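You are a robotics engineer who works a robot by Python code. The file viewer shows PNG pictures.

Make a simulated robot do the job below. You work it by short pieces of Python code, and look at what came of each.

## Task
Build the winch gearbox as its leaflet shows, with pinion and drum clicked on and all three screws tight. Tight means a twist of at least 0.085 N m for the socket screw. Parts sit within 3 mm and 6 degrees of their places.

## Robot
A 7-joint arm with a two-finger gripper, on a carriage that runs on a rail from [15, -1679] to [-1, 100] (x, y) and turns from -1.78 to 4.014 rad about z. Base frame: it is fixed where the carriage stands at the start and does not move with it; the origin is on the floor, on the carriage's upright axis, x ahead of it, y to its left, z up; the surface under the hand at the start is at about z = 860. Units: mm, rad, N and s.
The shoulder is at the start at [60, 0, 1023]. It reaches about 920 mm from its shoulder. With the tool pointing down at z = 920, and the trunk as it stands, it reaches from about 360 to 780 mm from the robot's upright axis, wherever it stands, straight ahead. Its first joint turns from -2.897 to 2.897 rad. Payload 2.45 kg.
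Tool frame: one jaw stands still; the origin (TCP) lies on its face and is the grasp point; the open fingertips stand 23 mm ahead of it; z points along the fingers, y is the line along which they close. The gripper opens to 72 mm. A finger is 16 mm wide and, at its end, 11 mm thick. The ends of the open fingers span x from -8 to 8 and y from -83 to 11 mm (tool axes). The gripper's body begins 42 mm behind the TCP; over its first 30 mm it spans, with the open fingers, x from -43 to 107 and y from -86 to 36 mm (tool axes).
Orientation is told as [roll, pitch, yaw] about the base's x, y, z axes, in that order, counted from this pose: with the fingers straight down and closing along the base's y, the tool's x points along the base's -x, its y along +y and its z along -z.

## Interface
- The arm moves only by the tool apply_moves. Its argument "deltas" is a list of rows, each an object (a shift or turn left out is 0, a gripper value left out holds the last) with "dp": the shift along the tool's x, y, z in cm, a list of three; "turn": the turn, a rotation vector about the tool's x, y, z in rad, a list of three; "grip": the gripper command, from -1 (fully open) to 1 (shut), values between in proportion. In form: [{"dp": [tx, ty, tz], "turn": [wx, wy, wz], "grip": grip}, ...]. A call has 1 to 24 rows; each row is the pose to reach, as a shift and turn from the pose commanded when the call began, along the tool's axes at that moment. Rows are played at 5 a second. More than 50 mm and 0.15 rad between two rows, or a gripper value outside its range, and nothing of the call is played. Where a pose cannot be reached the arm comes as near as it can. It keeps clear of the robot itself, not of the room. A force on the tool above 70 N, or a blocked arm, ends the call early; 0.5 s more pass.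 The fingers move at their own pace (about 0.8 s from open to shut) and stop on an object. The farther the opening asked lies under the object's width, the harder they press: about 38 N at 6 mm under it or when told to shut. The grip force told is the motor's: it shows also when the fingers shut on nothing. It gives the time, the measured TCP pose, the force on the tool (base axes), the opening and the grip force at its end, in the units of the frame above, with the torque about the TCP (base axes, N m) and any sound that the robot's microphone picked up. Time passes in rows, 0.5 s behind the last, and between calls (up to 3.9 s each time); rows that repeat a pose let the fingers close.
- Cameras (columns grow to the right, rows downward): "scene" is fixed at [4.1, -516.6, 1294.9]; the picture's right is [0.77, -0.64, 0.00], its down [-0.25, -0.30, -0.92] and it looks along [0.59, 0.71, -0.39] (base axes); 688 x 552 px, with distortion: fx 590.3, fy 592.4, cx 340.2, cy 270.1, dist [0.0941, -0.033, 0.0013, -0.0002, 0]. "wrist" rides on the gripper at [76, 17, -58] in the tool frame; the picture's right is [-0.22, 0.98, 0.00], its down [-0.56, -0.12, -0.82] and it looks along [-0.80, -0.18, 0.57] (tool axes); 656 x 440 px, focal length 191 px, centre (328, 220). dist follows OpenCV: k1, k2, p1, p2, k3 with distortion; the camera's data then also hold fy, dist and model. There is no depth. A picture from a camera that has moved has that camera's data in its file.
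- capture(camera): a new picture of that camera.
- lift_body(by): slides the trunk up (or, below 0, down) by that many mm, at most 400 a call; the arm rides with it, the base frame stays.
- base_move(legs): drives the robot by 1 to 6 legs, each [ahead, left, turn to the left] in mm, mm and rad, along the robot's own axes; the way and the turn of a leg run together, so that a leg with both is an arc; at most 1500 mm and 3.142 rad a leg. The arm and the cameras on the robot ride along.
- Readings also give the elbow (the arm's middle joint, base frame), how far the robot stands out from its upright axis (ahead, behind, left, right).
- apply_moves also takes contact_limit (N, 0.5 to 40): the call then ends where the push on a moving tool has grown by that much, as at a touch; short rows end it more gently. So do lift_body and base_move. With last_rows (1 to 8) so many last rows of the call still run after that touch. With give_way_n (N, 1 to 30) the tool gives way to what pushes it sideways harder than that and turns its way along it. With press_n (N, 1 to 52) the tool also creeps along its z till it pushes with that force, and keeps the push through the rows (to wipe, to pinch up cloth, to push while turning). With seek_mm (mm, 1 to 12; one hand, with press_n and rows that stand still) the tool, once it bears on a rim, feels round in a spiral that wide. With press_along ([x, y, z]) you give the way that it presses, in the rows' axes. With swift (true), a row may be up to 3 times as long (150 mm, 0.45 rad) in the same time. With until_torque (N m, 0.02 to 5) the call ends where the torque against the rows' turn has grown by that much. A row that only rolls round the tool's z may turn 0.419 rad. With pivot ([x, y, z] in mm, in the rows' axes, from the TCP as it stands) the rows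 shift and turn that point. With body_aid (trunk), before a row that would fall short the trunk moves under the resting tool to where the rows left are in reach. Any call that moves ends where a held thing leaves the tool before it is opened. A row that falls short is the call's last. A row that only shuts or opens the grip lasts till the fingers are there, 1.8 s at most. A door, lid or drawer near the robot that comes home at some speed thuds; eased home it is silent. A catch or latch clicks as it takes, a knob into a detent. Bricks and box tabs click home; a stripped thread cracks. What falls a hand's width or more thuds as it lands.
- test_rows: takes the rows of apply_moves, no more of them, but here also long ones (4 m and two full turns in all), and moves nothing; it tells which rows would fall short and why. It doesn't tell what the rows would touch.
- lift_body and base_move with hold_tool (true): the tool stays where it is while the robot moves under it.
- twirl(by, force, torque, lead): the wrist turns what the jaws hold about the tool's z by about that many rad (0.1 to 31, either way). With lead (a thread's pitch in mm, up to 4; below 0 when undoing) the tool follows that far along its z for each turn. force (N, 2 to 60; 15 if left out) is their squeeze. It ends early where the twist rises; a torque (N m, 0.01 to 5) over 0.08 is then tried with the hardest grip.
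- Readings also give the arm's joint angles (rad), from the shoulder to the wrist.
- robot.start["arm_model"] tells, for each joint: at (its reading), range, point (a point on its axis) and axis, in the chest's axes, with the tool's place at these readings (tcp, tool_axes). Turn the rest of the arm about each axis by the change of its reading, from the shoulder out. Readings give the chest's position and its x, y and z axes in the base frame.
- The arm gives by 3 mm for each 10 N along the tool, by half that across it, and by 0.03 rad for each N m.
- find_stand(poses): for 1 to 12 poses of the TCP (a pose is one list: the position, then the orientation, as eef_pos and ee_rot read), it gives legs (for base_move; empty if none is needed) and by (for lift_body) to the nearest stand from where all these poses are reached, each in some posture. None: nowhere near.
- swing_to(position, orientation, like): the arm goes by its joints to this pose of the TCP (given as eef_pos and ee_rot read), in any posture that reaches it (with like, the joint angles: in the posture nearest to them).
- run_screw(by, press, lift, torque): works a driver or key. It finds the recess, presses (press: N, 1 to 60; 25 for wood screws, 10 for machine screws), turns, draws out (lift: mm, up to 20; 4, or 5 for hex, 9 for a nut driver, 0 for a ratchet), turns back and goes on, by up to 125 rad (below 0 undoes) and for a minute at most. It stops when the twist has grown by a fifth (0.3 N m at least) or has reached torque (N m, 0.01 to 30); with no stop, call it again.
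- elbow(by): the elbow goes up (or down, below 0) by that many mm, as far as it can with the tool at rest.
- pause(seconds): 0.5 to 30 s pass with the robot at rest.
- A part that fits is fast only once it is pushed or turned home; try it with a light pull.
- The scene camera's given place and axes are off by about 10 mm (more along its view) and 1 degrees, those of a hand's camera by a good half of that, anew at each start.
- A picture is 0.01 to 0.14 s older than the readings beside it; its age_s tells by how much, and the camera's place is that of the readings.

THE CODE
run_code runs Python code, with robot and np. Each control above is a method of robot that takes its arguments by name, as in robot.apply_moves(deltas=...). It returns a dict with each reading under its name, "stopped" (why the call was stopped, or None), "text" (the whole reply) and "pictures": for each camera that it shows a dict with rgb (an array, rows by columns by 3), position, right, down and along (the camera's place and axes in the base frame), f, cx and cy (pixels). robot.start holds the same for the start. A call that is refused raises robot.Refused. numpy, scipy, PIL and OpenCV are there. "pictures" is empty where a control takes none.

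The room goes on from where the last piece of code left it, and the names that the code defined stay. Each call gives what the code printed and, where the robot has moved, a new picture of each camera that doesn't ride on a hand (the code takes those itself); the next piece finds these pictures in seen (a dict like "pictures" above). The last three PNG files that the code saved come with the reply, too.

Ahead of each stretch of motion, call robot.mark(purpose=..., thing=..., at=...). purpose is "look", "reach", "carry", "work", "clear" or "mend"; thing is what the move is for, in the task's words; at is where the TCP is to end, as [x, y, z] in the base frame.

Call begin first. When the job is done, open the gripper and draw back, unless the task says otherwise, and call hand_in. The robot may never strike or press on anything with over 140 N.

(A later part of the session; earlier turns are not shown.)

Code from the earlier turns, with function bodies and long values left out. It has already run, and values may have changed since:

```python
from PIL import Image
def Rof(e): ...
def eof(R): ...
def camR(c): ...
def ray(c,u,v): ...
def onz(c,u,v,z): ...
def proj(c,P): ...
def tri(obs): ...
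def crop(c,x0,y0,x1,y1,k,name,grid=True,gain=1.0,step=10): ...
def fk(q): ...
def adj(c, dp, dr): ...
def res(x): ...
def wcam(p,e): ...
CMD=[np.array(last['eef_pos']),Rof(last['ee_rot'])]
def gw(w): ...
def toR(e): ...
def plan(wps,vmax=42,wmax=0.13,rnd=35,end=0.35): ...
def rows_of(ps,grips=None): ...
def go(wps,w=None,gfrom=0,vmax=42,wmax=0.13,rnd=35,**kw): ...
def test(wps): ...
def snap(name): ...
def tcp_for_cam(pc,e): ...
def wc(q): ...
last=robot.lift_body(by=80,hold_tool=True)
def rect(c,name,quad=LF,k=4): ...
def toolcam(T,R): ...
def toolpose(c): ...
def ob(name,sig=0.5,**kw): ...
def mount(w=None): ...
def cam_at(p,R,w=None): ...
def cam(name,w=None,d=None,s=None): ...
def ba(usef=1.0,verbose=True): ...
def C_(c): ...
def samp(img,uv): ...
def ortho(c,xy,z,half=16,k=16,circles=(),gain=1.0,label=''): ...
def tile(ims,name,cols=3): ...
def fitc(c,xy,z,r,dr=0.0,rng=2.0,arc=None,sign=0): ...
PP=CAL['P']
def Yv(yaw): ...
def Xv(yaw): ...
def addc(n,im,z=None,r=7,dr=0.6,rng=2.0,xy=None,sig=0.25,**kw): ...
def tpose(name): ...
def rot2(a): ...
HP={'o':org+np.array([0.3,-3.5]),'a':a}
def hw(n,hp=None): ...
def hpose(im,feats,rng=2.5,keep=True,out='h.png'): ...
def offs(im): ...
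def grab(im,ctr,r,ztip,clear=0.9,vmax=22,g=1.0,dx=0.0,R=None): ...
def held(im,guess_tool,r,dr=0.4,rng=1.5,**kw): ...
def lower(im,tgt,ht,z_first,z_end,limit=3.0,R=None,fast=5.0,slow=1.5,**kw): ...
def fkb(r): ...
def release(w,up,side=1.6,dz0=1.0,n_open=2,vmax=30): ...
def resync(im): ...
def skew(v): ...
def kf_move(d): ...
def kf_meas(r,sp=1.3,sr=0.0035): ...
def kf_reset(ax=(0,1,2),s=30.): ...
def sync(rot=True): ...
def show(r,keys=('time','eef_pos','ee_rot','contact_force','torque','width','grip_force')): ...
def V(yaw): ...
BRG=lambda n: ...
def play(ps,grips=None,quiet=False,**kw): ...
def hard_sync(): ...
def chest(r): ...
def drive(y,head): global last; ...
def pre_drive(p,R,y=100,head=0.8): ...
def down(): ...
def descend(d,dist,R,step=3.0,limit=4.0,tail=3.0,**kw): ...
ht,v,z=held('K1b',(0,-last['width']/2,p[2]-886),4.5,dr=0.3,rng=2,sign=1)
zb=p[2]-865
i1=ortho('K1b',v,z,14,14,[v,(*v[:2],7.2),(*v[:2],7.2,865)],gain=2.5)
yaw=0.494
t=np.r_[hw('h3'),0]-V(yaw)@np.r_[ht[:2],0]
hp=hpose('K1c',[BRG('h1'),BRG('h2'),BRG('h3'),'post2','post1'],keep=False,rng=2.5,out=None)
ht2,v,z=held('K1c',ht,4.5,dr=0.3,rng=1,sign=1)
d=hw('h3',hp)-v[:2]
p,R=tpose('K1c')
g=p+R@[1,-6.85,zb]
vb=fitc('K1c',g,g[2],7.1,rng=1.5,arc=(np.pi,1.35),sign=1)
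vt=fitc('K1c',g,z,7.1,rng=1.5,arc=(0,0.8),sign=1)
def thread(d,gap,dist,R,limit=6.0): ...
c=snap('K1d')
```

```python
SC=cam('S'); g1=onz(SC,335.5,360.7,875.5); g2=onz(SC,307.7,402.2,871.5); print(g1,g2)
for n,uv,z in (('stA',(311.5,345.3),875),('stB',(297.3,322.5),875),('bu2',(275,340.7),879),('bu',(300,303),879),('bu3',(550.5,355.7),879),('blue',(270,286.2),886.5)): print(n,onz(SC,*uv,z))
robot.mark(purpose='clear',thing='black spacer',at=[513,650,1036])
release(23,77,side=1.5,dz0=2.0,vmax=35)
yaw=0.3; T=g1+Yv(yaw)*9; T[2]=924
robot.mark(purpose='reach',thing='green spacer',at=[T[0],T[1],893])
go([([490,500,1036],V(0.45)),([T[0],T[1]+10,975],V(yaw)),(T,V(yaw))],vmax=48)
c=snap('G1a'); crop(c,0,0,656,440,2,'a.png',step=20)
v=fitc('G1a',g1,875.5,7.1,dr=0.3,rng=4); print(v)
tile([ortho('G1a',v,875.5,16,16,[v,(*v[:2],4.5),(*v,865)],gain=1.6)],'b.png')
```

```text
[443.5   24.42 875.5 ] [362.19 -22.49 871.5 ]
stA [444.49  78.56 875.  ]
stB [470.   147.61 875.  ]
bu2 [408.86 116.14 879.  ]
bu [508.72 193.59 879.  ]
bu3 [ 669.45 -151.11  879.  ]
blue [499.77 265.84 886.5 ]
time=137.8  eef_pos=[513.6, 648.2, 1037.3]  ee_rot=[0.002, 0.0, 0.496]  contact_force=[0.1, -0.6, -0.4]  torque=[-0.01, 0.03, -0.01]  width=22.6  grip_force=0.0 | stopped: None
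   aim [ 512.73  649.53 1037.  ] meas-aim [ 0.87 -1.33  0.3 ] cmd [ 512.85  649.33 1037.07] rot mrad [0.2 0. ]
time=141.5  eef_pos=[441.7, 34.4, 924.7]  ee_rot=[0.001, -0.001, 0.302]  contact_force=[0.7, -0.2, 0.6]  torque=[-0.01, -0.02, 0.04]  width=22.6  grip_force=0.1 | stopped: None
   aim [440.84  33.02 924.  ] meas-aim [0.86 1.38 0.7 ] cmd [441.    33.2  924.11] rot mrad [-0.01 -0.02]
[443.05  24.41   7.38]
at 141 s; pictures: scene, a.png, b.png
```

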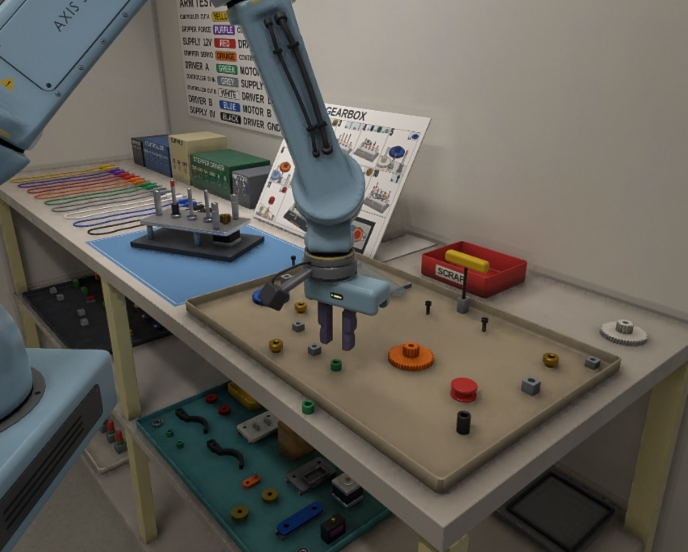

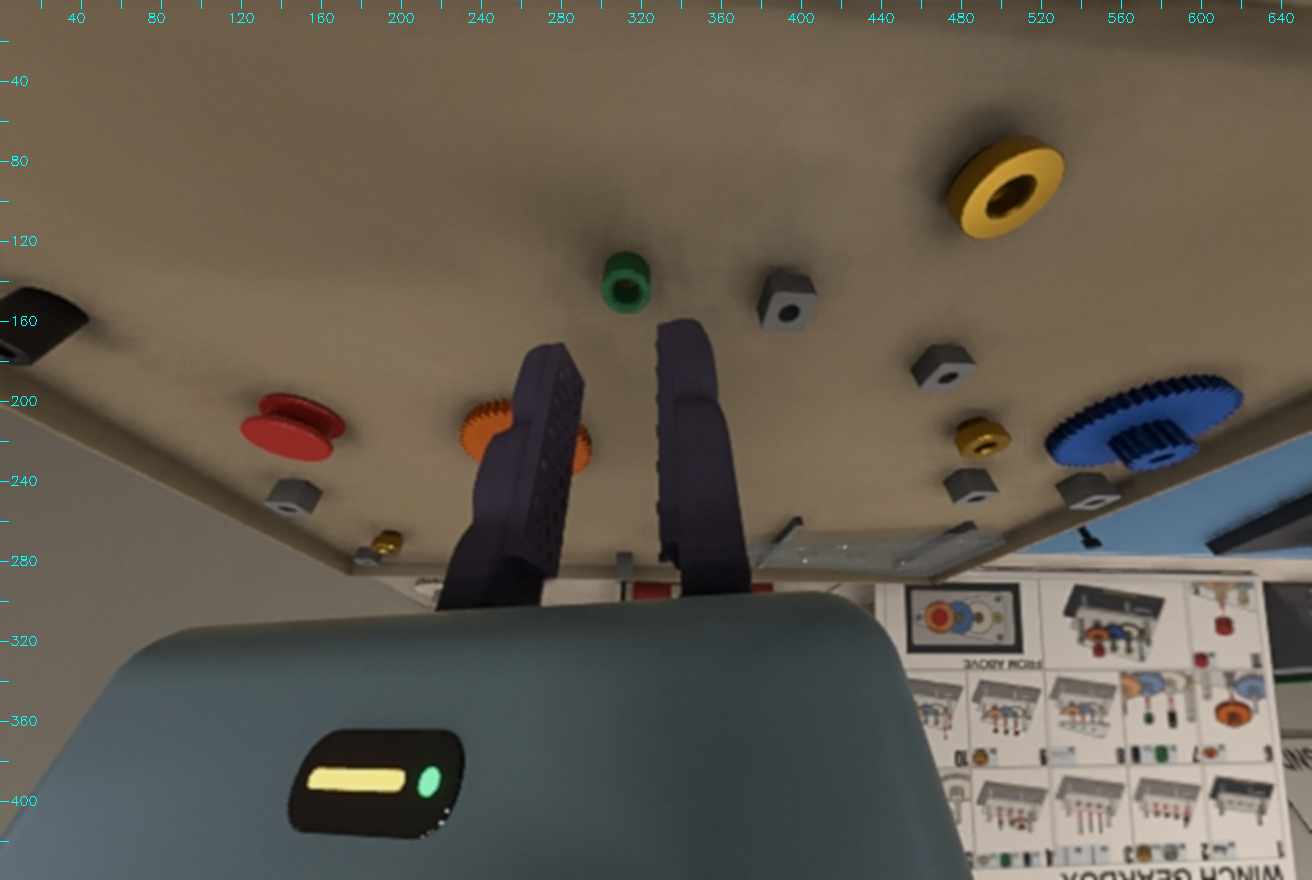

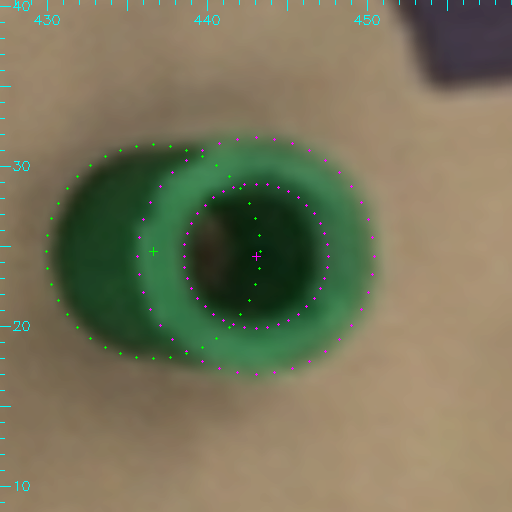

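```python
grab('G1a',v,7.2,870.5,clear=1.0,R=V(yaw))
assert 11<last['width']<15.5
snap('G1b'); p,R=tpose('G1b'); ht,v,z=held('G1b',(0,-last['width']/2,p[2]-875.5),4.5,dr=0.3,rng=2,sign=1); zb=p[2]-865
i1=ortho('G1b',v,z,14,14,[v,(*v[:2],7.2),(*v[:2],7.2,865)],gain=1.8)
yaw=0.494; t=np.r_[hw('h2'),0]-V(yaw)@np.r_[ht[:2],0]; t[2]=982+zb+5
robot.mark(purpose='carry',thing='green spacer',at=[t[0],t[1],958])
p=CMD[0].copy()
go([(p+[0,5,55],V(0.3)),([497,500,1032],V(0.47)),([t[0],t[1],1034],V(yaw)),(t,V(yaw))],vmax=46,rnd=25)
c=snap('G1c'); crop(c,0,0,656,440,2,'a.png',step=20)
hp=hpose('G1c',[BRG('h1'),BRG('h2'),'post2','post1'],keep=False,rng=2.5,out=None)
ht2,v,z=held('G1c',ht,4.5,dr=0.3,rng=1,sign=1); d=hw('h2',hp)-v[:2]; print('d',d,'gap',z-10.5-982-hp['dz'],offs('G1c'))
tile([i1,ortho('G1c',v,z,14,14,[v,(*v[:2],7.2),(*v[:2],7.2,z-10.5)],gain=1.8),ortho('G1c',hw('h2',hp),980.5+hp['dz'],14,14,[(*hw('h2',hp),4)],gain=1.5)],'b.png')
```

```text
time=143.6  eef_pos=[440.6, 32.3, 894.0]  ee_rot=[0.001, -0.004, 0.3]  contact_force=[0.7, -0.5, 0.4]  torque=[-0.01, 0.0, 0.02]  width=13.8  grip_force=37.7 | stopped: None
   > mean force: [-0.19, -0.2, 0.44]
   aim [440.4   30.54 893.73] meas-aim [0.2  1.76 0.27] cmd [440.43  30.77 893.74] rot mrad [ 0.03 -0.16]
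held G1b tool [-0.41 -6.21 18.3 ] r 4.09
time=147.7  eef_pos=[529.3, 610.3, 1016.0]  ee_rot=[0.003, 0.001, 0.496]  contact_force=[-0.4, -0.4, 0.0]  torque=[0.01, -0.01, -0.04]  width=13.8  grip_force=38.1 | stopped: None
   aim [ 530.6   612.27 1015.79] meas-aim [-1.3  -1.97  0.21] cmd [ 530.41  612.03 1015.84] rot mrad [0.12 0.03]
housing [533.27 607.06] a 2.0653 dz 0.12 change [-0.63  0.06] 0.0013 res [ 0.22 -0.01  0.28 -0.05 -0.27  0.04 -0.23  0.02]
held G1c tool [-0.33 -6.17 18.3 ] r 4.01
d [1.3  1.51] gap 5.258110940593437 [-1.64 -1.23  0.35]
at 148 s; pictures: scene, a.png, b.png
```

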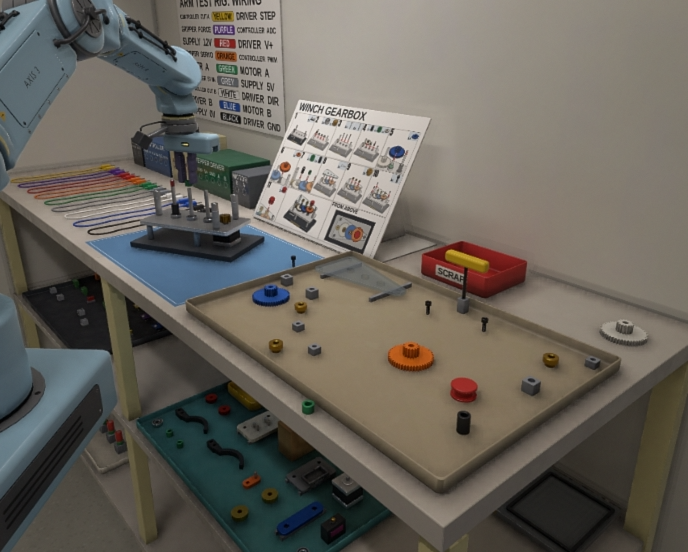

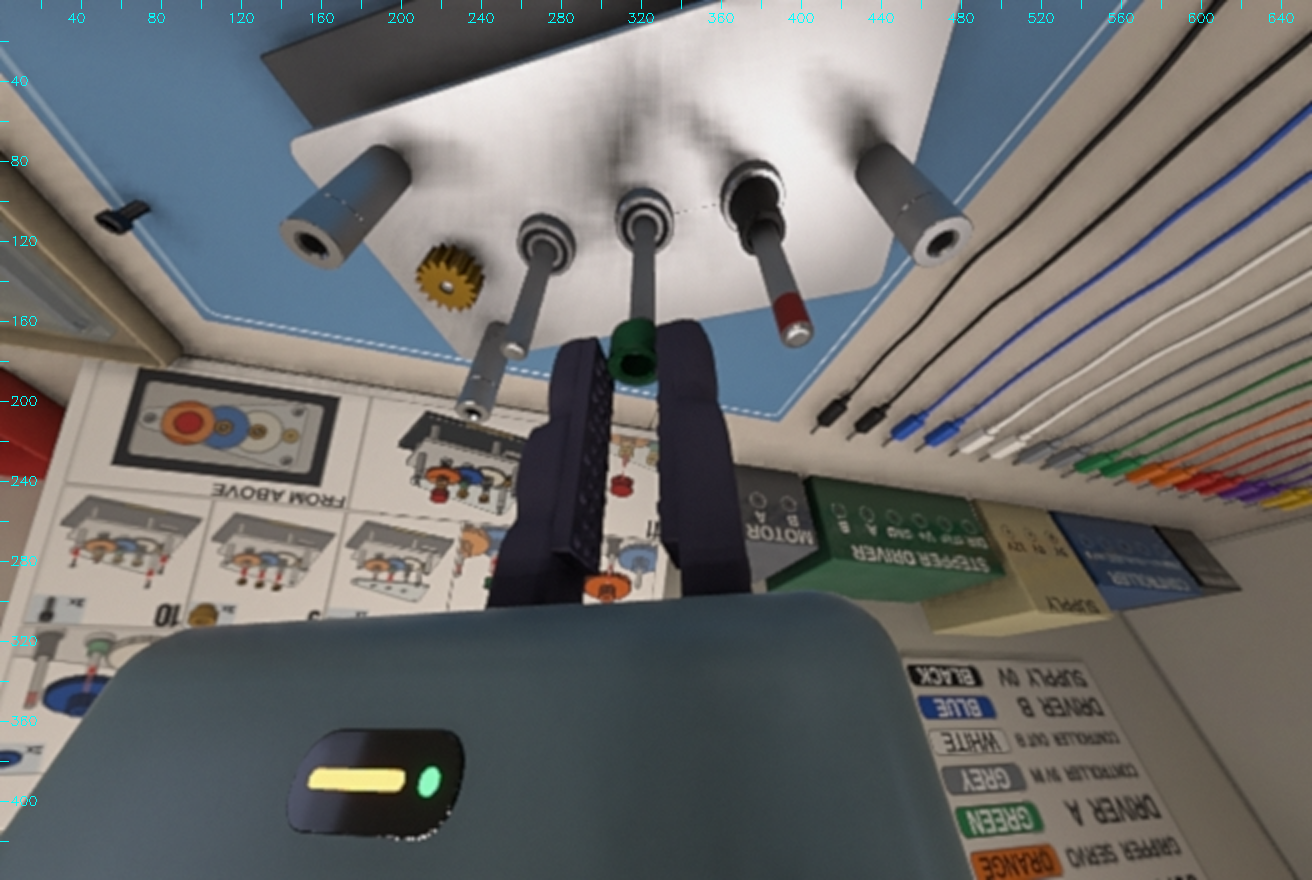

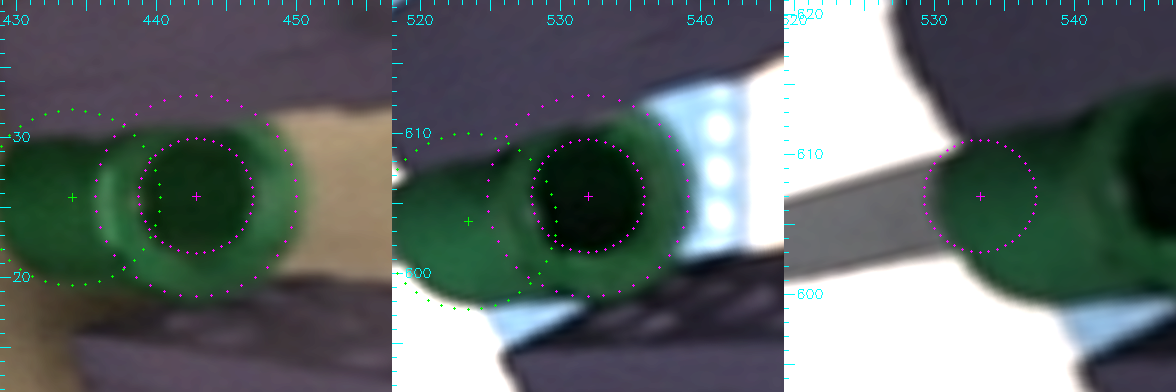

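```python
def corr(im,hp,d):
    o=offs(im)[:2]+(HP['o']-hp['o']); c=np.array(d[:2])+0.7*o; print('true off',o,'corr',c); return c
thread(corr('G1c',hp,d),5.3,CMD[0][2]-957.5,V(yaw))
c=snap('G1d'); crop(c,240,110,440,300,5,'a.png',gain=1.3); print('bottom z',tpose('G1d')[0][2]-zb)
```

```text
true off [-1.01 -1.29] corr [0.59 0.6 ]
time=151.2  eef_pos=[531.4, 612.0, 957.2]  ee_rot=[0.003, 0.001, 0.496]  contact_force=[0.5, -0.5, 0.3]  torque=[0.05, 0.0, 0.02]  width=13.8  grip_force=38.0 | stopped: None
   aim [531.   612.63 957.5 ] meas-aim [ 0.4  -0.63 -0.3 ] cmd [531.04 612.56 957.47] rot mrad [0.09 0.06]
bottom z 928.0263012513605
at 151 s; pictures: scene, a.png
```

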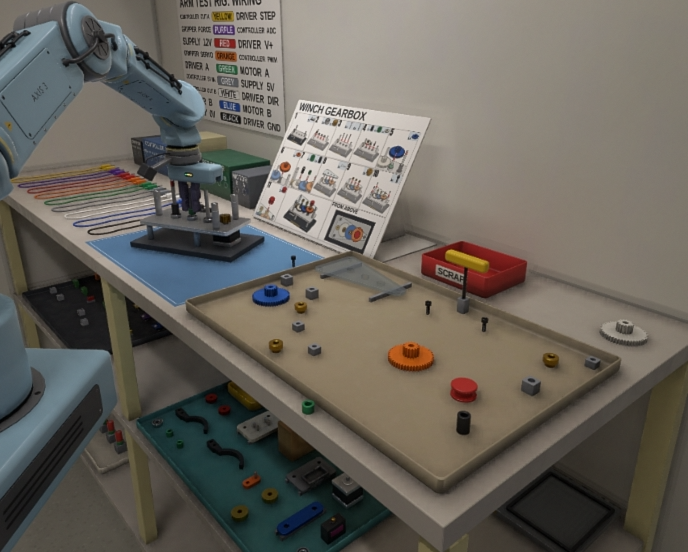

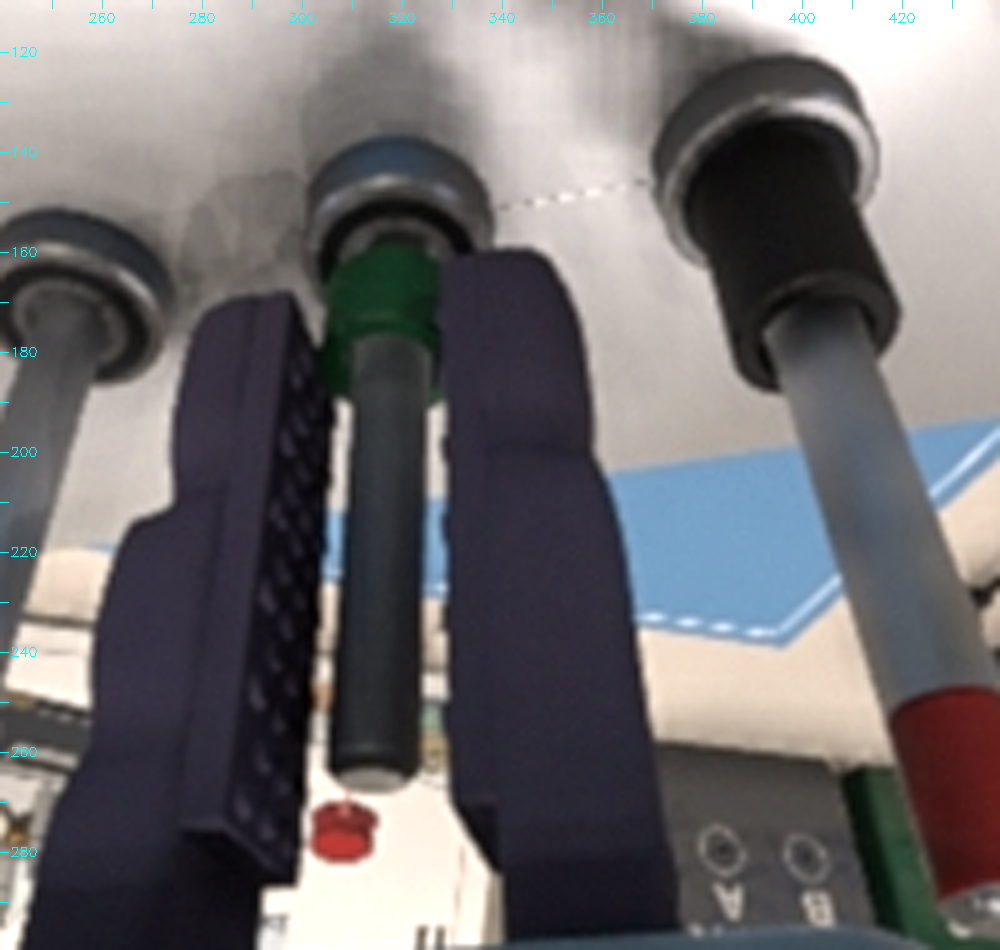

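```python
robot.mark(purpose='clear',thing='green spacer',at=[531,613,1032])
release(30,74,side=1.5,dz0=0.3,vmax=35)
c=snap('G1e'); i0=crop(c,220,70,440,200,4,None)
wh=PP['wh'].copy(); Rt=Rof([0,-0.28,0.0])
T=wh+[0,0,22]+Rt[:,1]*13-Rt[:,2]*23
robot.mark(purpose='reach',thing='white gear',at=[T[0],T[1],897])
drive(-165,0.0)
test([(T+[-14,-5,40],Rt),(T,Rt),(T-[0,0,32],Rt)])
go([(T+[-14,-5,40],Rt),(T,Rt)],w=32,vmax=35)
c=snap('Wa'); crop(c,0,0,656,440,2,'a.png',step=20)
v=fitc('Wa',wh,882.5,4.1,dr=0.3,rng=3,sign=1); print(v,offs('Wa'))
tile([i0,ortho('Wa',v,882.5,36,7,[v,(*v[:2],11.25),(*v[:2],31.25,869.5),(*v[:2],31.25,861)],gain=1.2)],'b.png')
```

```text
time=153.1  eef_pos=[530.5, 613.2, 1031.6]  ee_rot=[0.001, 0.0, 0.496]  contact_force=[0.8, -0.2, -0.4]  torque=[-0.02, 0.04, 0.01]  width=29.4  grip_force=0.0 | stopped: None
   aim [ 530.33  613.88 1031.77] meas-aim [ 0.17 -0.68 -0.17] cmd [ 530.34  613.8  1031.75] rot mrad [0.12 0.06]
time=155.9  eef_pos=[740.0, -182.4, 1032.1]  ee_rot=[0.001, 0.002, -0.304]  contact_force=[-0.5, 0.0, 0.5]  torque=[-0.01, -0.03, -0.03]  width=29.4  grip_force=0.0 | stopped: None
   base [   1.9 -163.7 1101.4] 0.013000567651222492
every row is in reach
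time=157.6  eef_pos=[824.8, -155.0, 928.2]  ee_rot=[0.002, -0.281, -0.001]  contact_force=[-0.2, -0.2, -0.2]  torque=[0.0, 0.06, 0.01]  width=31.9  grip_force=0.1 | stopped: None
   aim [ 826.05 -154.96  926.59] meas-aim [-1.25 -0.04  1.61] cmd [ 825.6  -154.96  927.09] rot mrad [   0.22 -280.12]
[ 832.6  -167.08    4.01] [-0.3  -0.28  0.99]
at 158 s; pictures: scene, a.png, b.png
```

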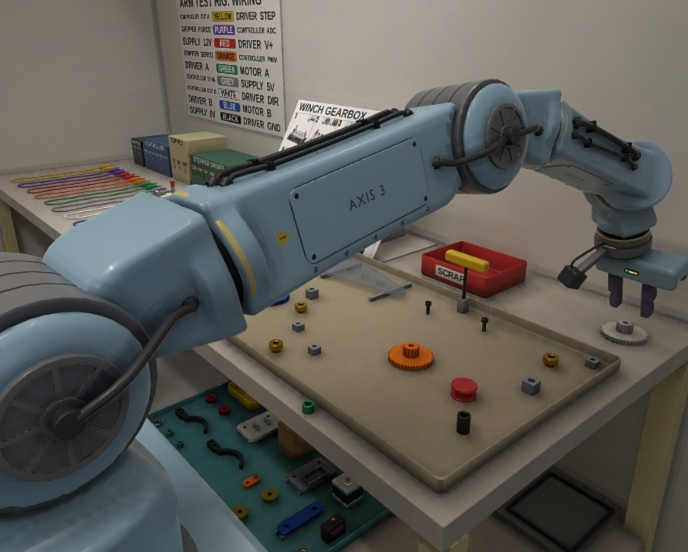

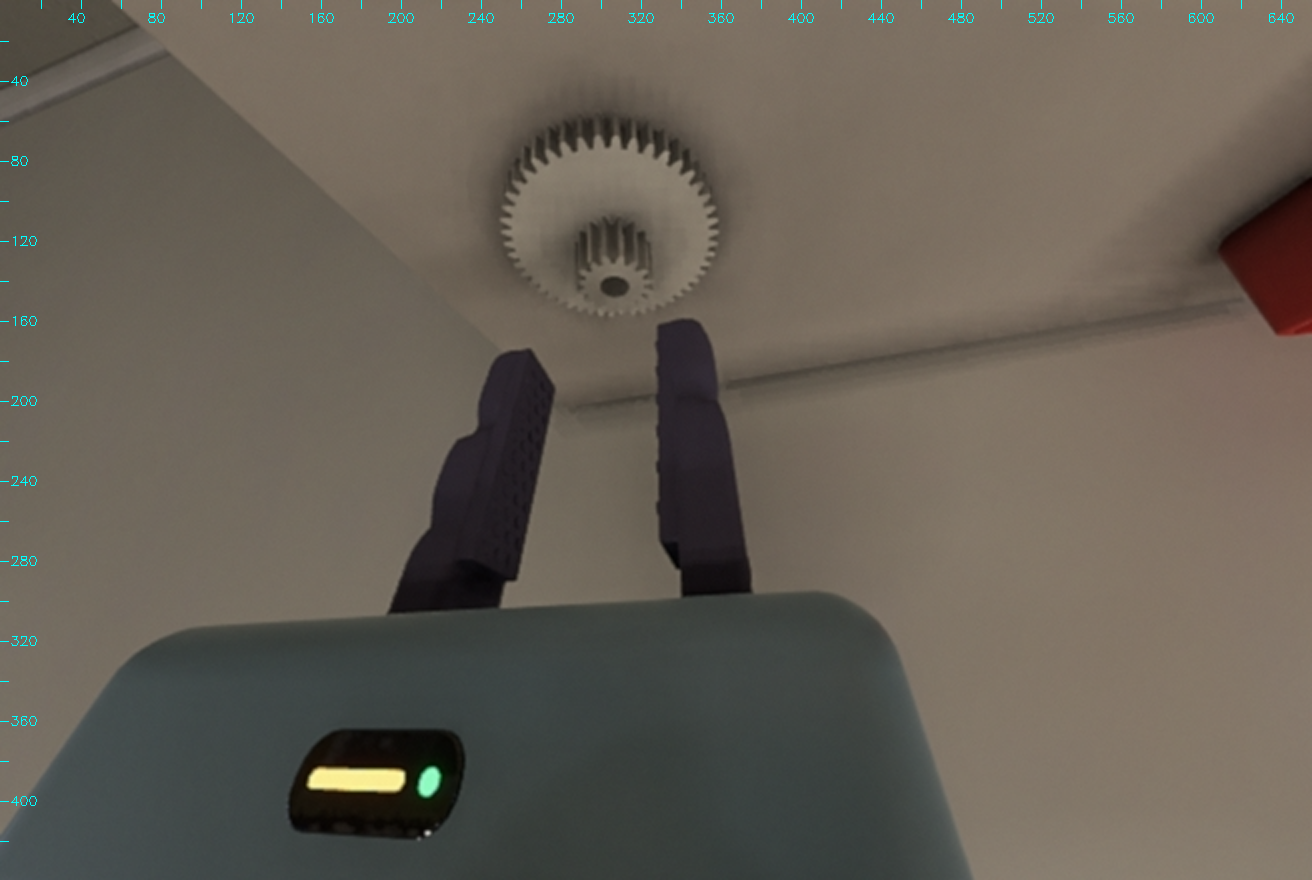

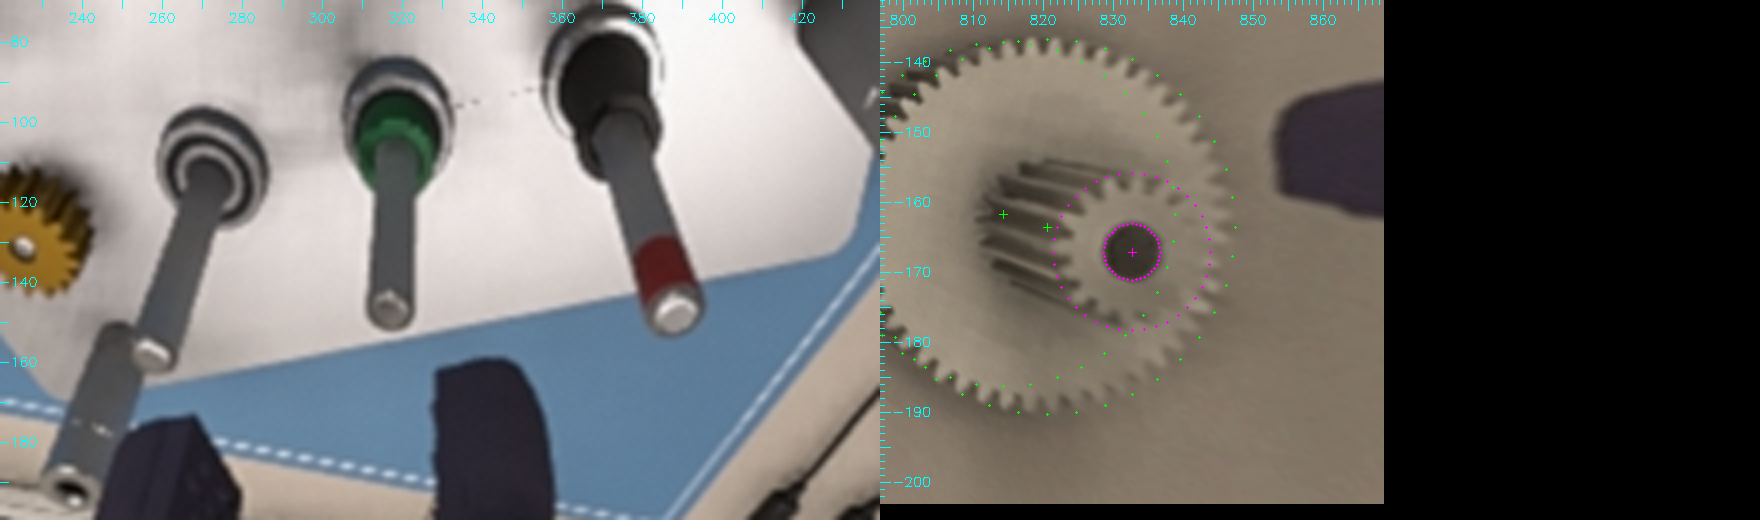

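```python
grab('Wa',v,9.3,874.5,clear=2.6,R=Rt,dx=-1.0)
assert 15<last['width']<23
snap('Wb'); p,R=tpose('Wb'); g=R.T@(np.r_[v[:2],882.5]-p); g[1]=-last['width']/2
ht,v,z=held('Wb',g,4.0,dr=0.3,rng=2.5,sign=1); print(offs('Wb'))
i1=ortho('Wb',v,z,16,12,[v,(*v[:2],11.25)],gain=1.2)
Rp=Rof([0,-0.28,0.494]); t=np.r_[hw('h1'),982+21.5+5]-Rp@ht; print(t)
robot.mark(purpose='carry',thing='white gear',at=[t[0],t[1],t[2]-63])
pp,RR=pre_drive([t[0],t[1],1046],Rp); p=CMD[0].copy(); print(pp)
go([(p+[-6,0,60],Rt),(pp,RR)],vmax=40)
drive(101,0.8)
go([(t+[0,0,12],Rp),(t,Rp)],vmax=12)
c=snap('Wc'); crop(c,0,0,656,440,2,'a.png',step=20)
ht2,v,z=held('Wc',ht,4.0,dr=0.3,sign=1)
hp=hpose('Wc',['post2','post1'],keep=False,rng=3); d=hw('h1',hp)-v[:2]; print('d',d,'gap',z-21.5-982-hp['dz'],offs('Wc'))
tile([i1,ortho('Wc',v,z,16,12,[v,(*v[:2],11.25)],gain=1.2)],'b.png')
```

```text
time=159.0  eef_pos=[827.6, -158.4, 896.4]  ee_rot=[0.004, -0.281, -0.001]  contact_force=[0.4, 0.0, -0.5]  torque=[0.0, 0.02, 0.0]  width=17.6  grip_force=37.8 | stopped: None
   > mean force: [-0.36, -0.12, 0.32]
   aim [ 827.5  -156.98  895.89] meas-aim [ 0.1  -1.42  0.51] cmd [ 827.54 -157.35  896.02] rot mrad [   0.29 -280.1 ]
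held Wb tool [ 0.67 -8.15 13.86] r 3.92
[ 0.1  -0.67  0.01]
[ 546.17  577.43 1022.  ]
[ 726.82 -213.99 1046.  ]
time=160.9  eef_pos=[727.0, -214.0, 1044.8]  ee_rot=[0.002, -0.28, -0.288]  contact_force=[-0.4, 0.0, 0.1]  torque=[0.01, 0.01, 0.0]  width=17.6  grip_force=38.0 | stopped: None
   aim [ 726.82 -213.99 1046.  ] meas-aim [ 0.18 -0.01 -1.2 ] cmd [ 726.88 -214.03 1045.75] rot mrad [   0.18 -280.01]
time=163.6  eef_pos=[545.1, 578.8, 1045.9]  ee_rot=[0.001, -0.281, 0.503]  contact_force=[-0.1, 0.4, 0.4]  torque=[0.0, 0.01, 0.06]  width=17.6  grip_force=38.3 | stopped: None
   base [  -0.5   97.7 1101.3] 0.8052696544712772
time=164.8  eef_pos=[545.8, 577.7, 1022.5]  ee_rot=[0.0, -0.282, 0.496]  contact_force=[-0.1, -0.7, -0.6]  torque=[0.0, -0.01, 0.0]  width=17.6  grip_force=38.0 | stopped: None
   aim [ 546.17  577.43 1022.  ] meas-aim [-0.37  0.27  0.5 ] cmd [ 546.04  577.53 1022.16] rot mrad [  -0.   -280.24]
held Wc tool [ 0.83 -8.1  13.81] r 3.68
housing [533.76 607.53] a 2.0685 dz 0.05 change [-0.14  0.53] 0.0045 res [-0.  0.  0. -0.]
d [0.47 0.19] gap 5.13627890692548 [-0.2   0.33  0.02]
at 165 s; pictures: scene, a.png, h.png, b.png
```

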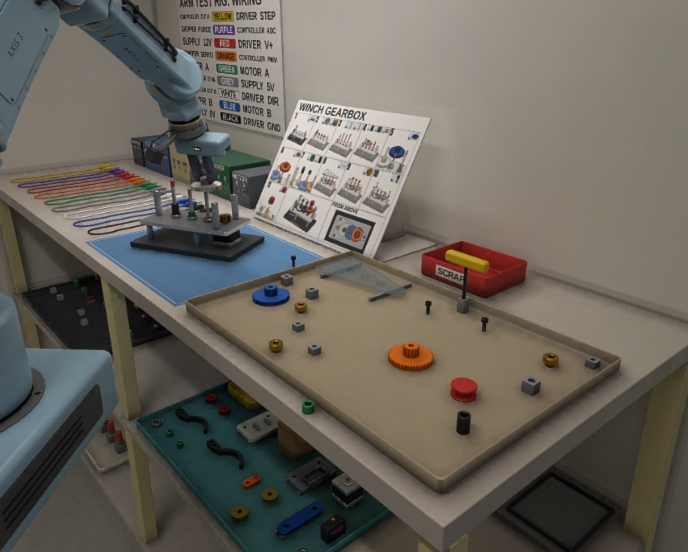

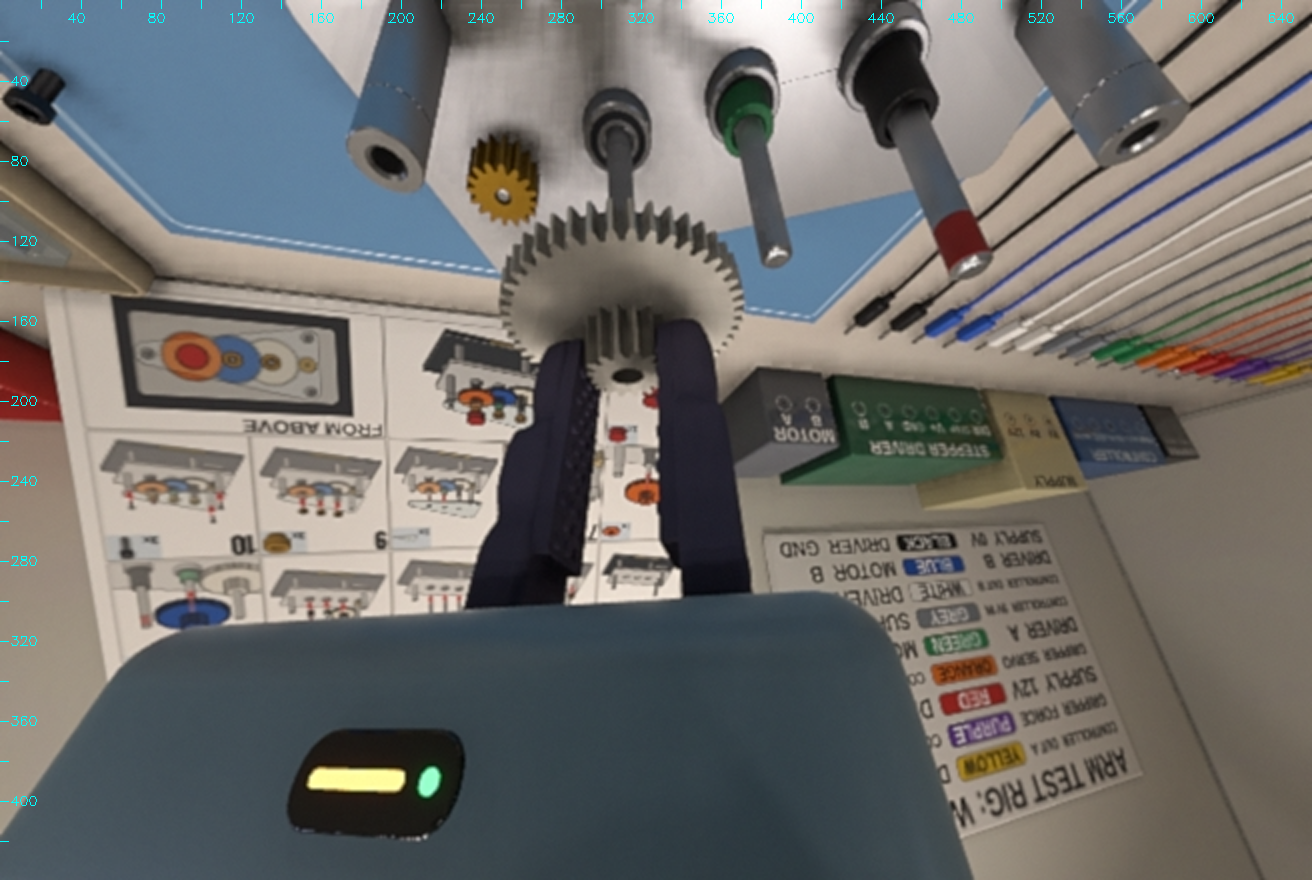

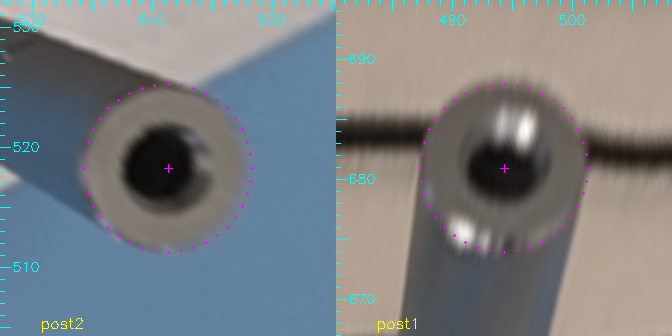

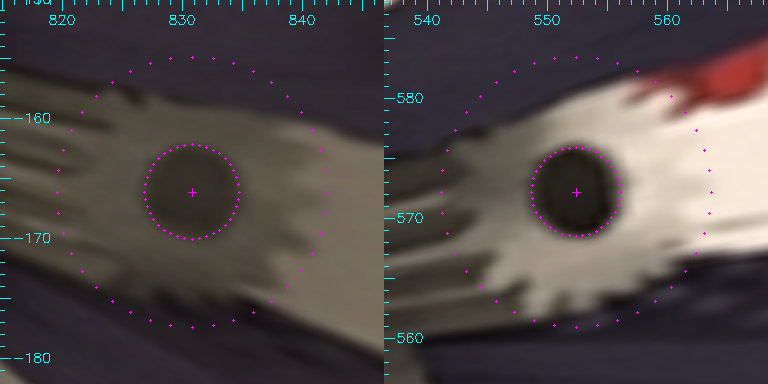

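```python
def rimfit(im,xy,z,r0=31.25,arc=(np.pi,1.9),r1=28.2):
    """centre and tip radius of a toothed rim from where the tooth pattern (48 teeth) fades out"""
    c=C_(im); img=c['rgb'].astype(float); a0=np.arctan2(xy[1]-c['position'][1],xy[0]-c['position'][0]); return None
a=ortho('Wc',v,z-13,36,14,[(*v[:2],31.25),(*v[:2],28.4),(*v[:2],4,z)],gain=1.5)
vv=fitc('Wa',(832.6,-167.1),882.5,4,rng=.5,sign=1)
b=ortho('Wa',vv,869.5,36,14,[(*vv[:2],31.25),(*vv[:2],28.4),(*vv[:2],4,882.5)],gain=1.5)
Image.fromarray(a).save('a.png');Image.fromarray(b).save('b.png'); print(v,z)
```

```text
[552.39 572.19   3.68] 1008.6895243497335
at 165 s; pictures: a.png, b.png
```

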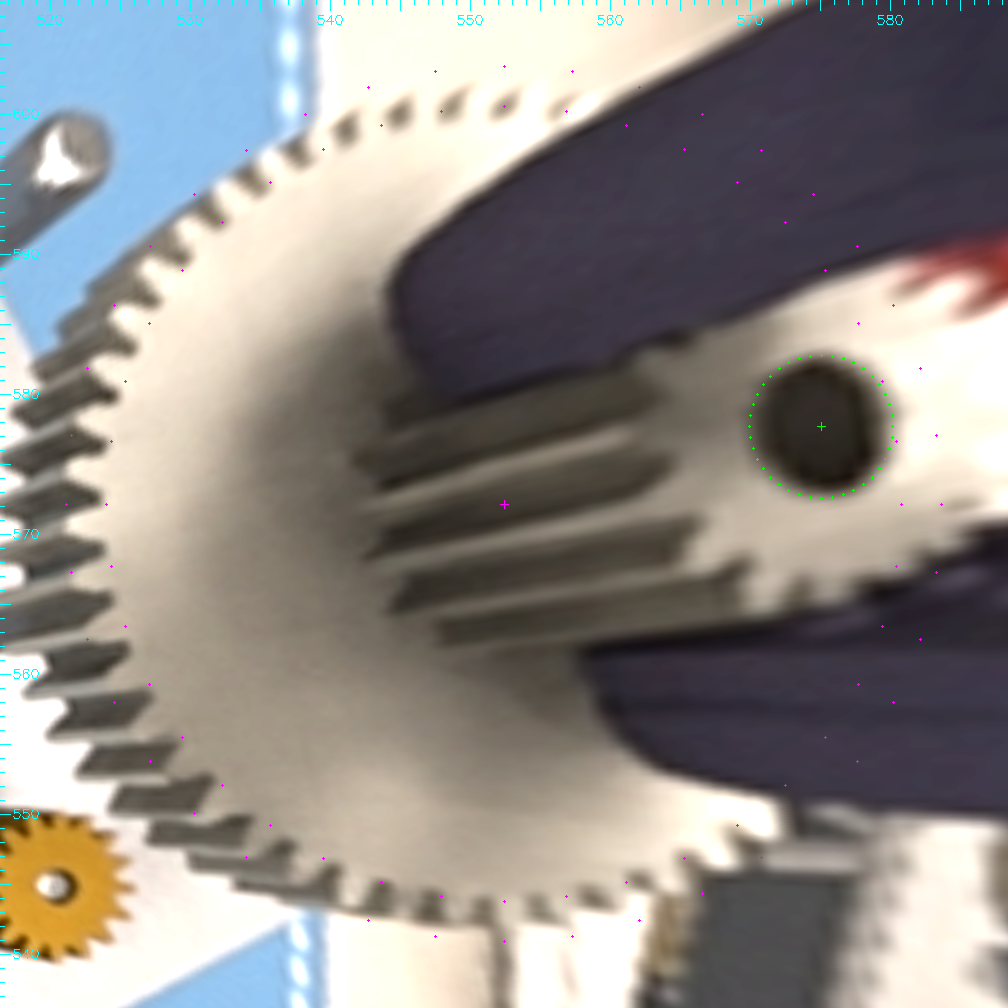

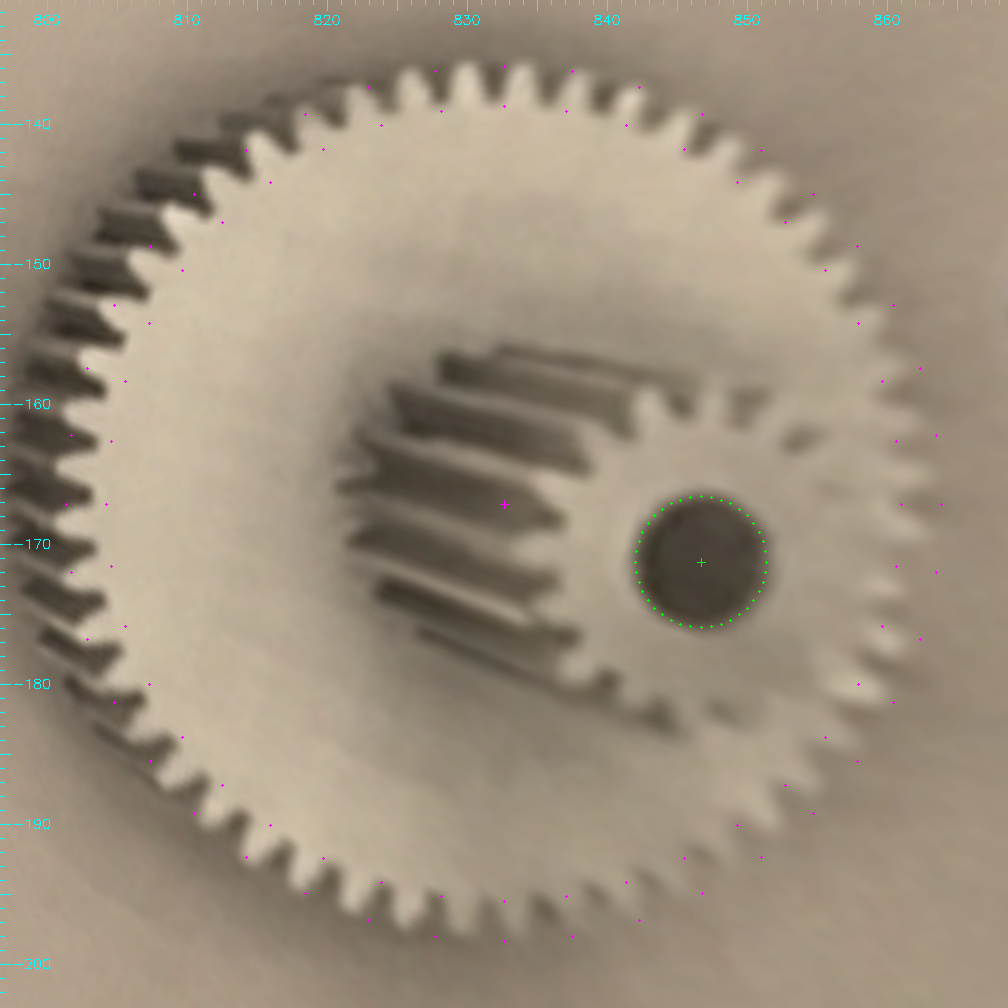

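```python
thread((-0.6,-0.1),4.3,63.5,Rp)
c=snap('Wd'); crop(c,180,80,470,300,4,'a.png',gain=1.2); p,R=tpose('Wd'); print('bottom z',(p+R@ht)[2]-21.5)
```

```text
time=168.4  eef_pos=[545.1, 577.9, 959.8]  ee_rot=[0.0, -0.284, 0.496]  contact_force=[-0.7, 0.2, 4.2]  torque=[0.01, 0.02, 0.0]  width=17.6  grip_force=37.8 | stopped: None
   aim [545.44 577.43 958.66] meas-aim [-0.34  0.47  1.14] cmd [545.43 577.46 958.71] rot mrad [   0.   -280.18]
bottom z 925.4275115136201
at 168 s; pictures: scene, a.png
```

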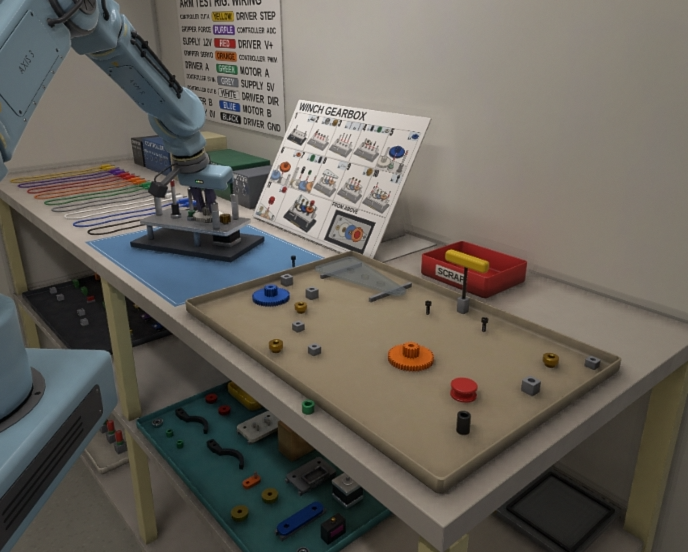

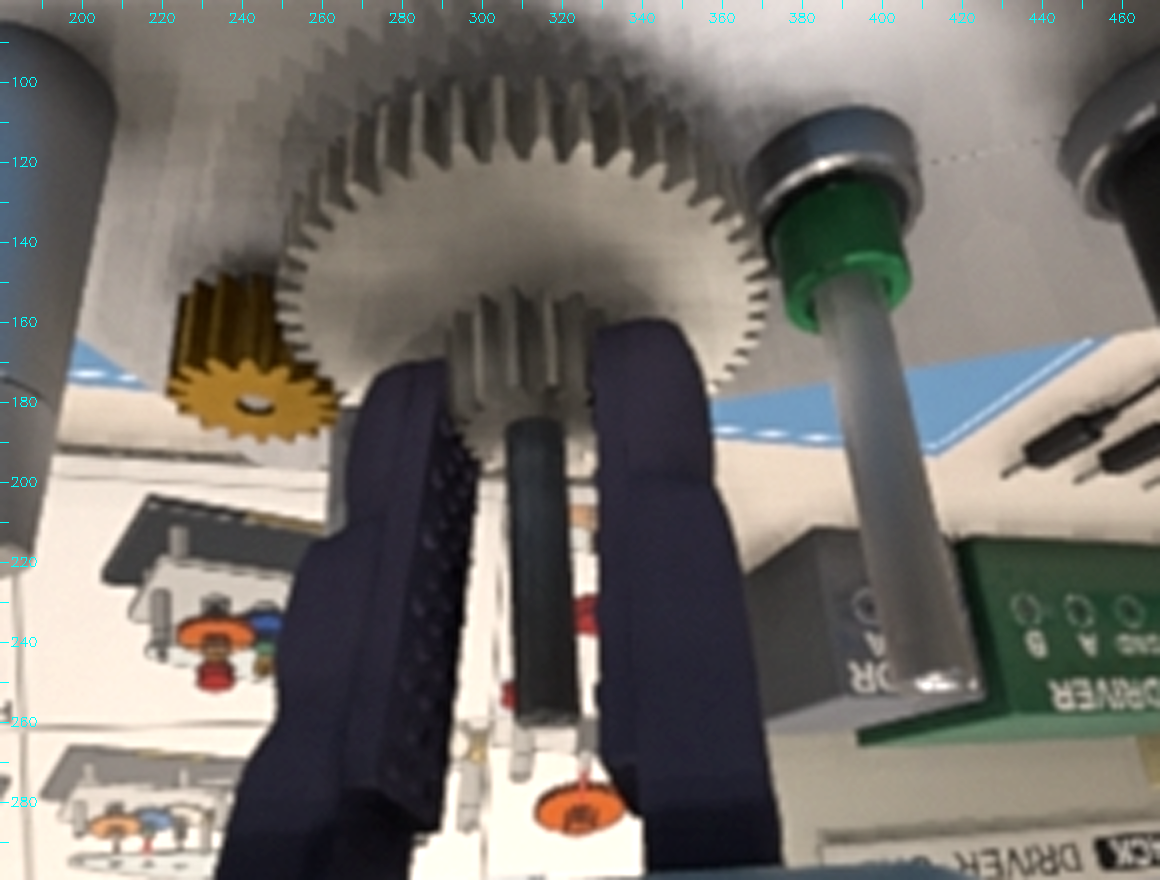

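```python
robot.mark(purpose='clear',thing='white gear',at=[544,580,1028])
release(29,68,side=2.5,dz0=1.2,vmax=35)
c=snap('We'); hp=hpose('We',['post2','post1'],keep=False,rng=2,out=None)
i0=ortho('We',hw('h1',hp),932.3+hp['dz'],50,6,[(*hw('h1',hp),31.25),(*hw('h1',hp),11.25,945.6+hp['dz']),(*hw('mot',hp),11.25,933.3+hp['dz'])])
yaw=0.4; b=np.array([499.8,265.8,886.5]); T=b+Yv(yaw)*12.5; T[2]=932
robot.mark(purpose='reach',thing='blue gear',at=[T[0],T[1],901])
go([([528,490,1030],Rof([0,-0.18,0.47])),([T[0],T[1]+8,980],V(yaw)),(T,V(yaw))],w=31,vmax=45)
c=snap('BLa'); crop(c,0,0,656,440,2,'a.png',step=20)
v=fitc('BLa',b,886.5,4.0,dr=0.3,rng=4,sign=1); print(v,offs('BLa'))
tile([i0,ortho('BLa',v,873,36,8,[(*v[:2],31.25),(*v[:2],28.4),(*v[:2],4,886.5),(*v[:2],11.25,886.5)],gain=1.6)],'b.png')
```

```text
time=170.0  eef_pos=[543.6, 580.4, 1028.1]  ee_rot=[0.0, -0.284, 0.496]  contact_force=[-0.4, 0.0, -0.6]  torque=[-0.02, 0.01, -0.01]  width=28.1  grip_force=0.2 | stopped: None
   aim [ 544.25  579.66 1027.91] meas-aim [-0.65  0.74  0.19] cmd [ 544.07  579.86 1027.95] rot mrad [  -0.   -280.59]
housing [533.78 607.15] a 2.0664 dz 0.30 change [-0.12  0.15] 0.0024 res [-0.01  0.02  0.01 -0.02]
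time=172.5  eef_pos=[494.2, 277.6, 931.3]  ee_rot=[0.0, 0.0, 0.4]  contact_force=[0.2, -0.2, -0.5]  torque=[0.0, 0.0, -0.03]  width=30.5  grip_force=0.0 | stopped: None
   aim [494.93 277.31 932.  ] meas-aim [-0.73  0.29 -0.7 ] cmd [494.73 277.39 931.83] rot mrad [ 0.12 -0.03]
[498.96 265.1    3.8 ] [-0.69  0.15 -0.8 ]
at 172 s; pictures: scene, a.png, b.png
```

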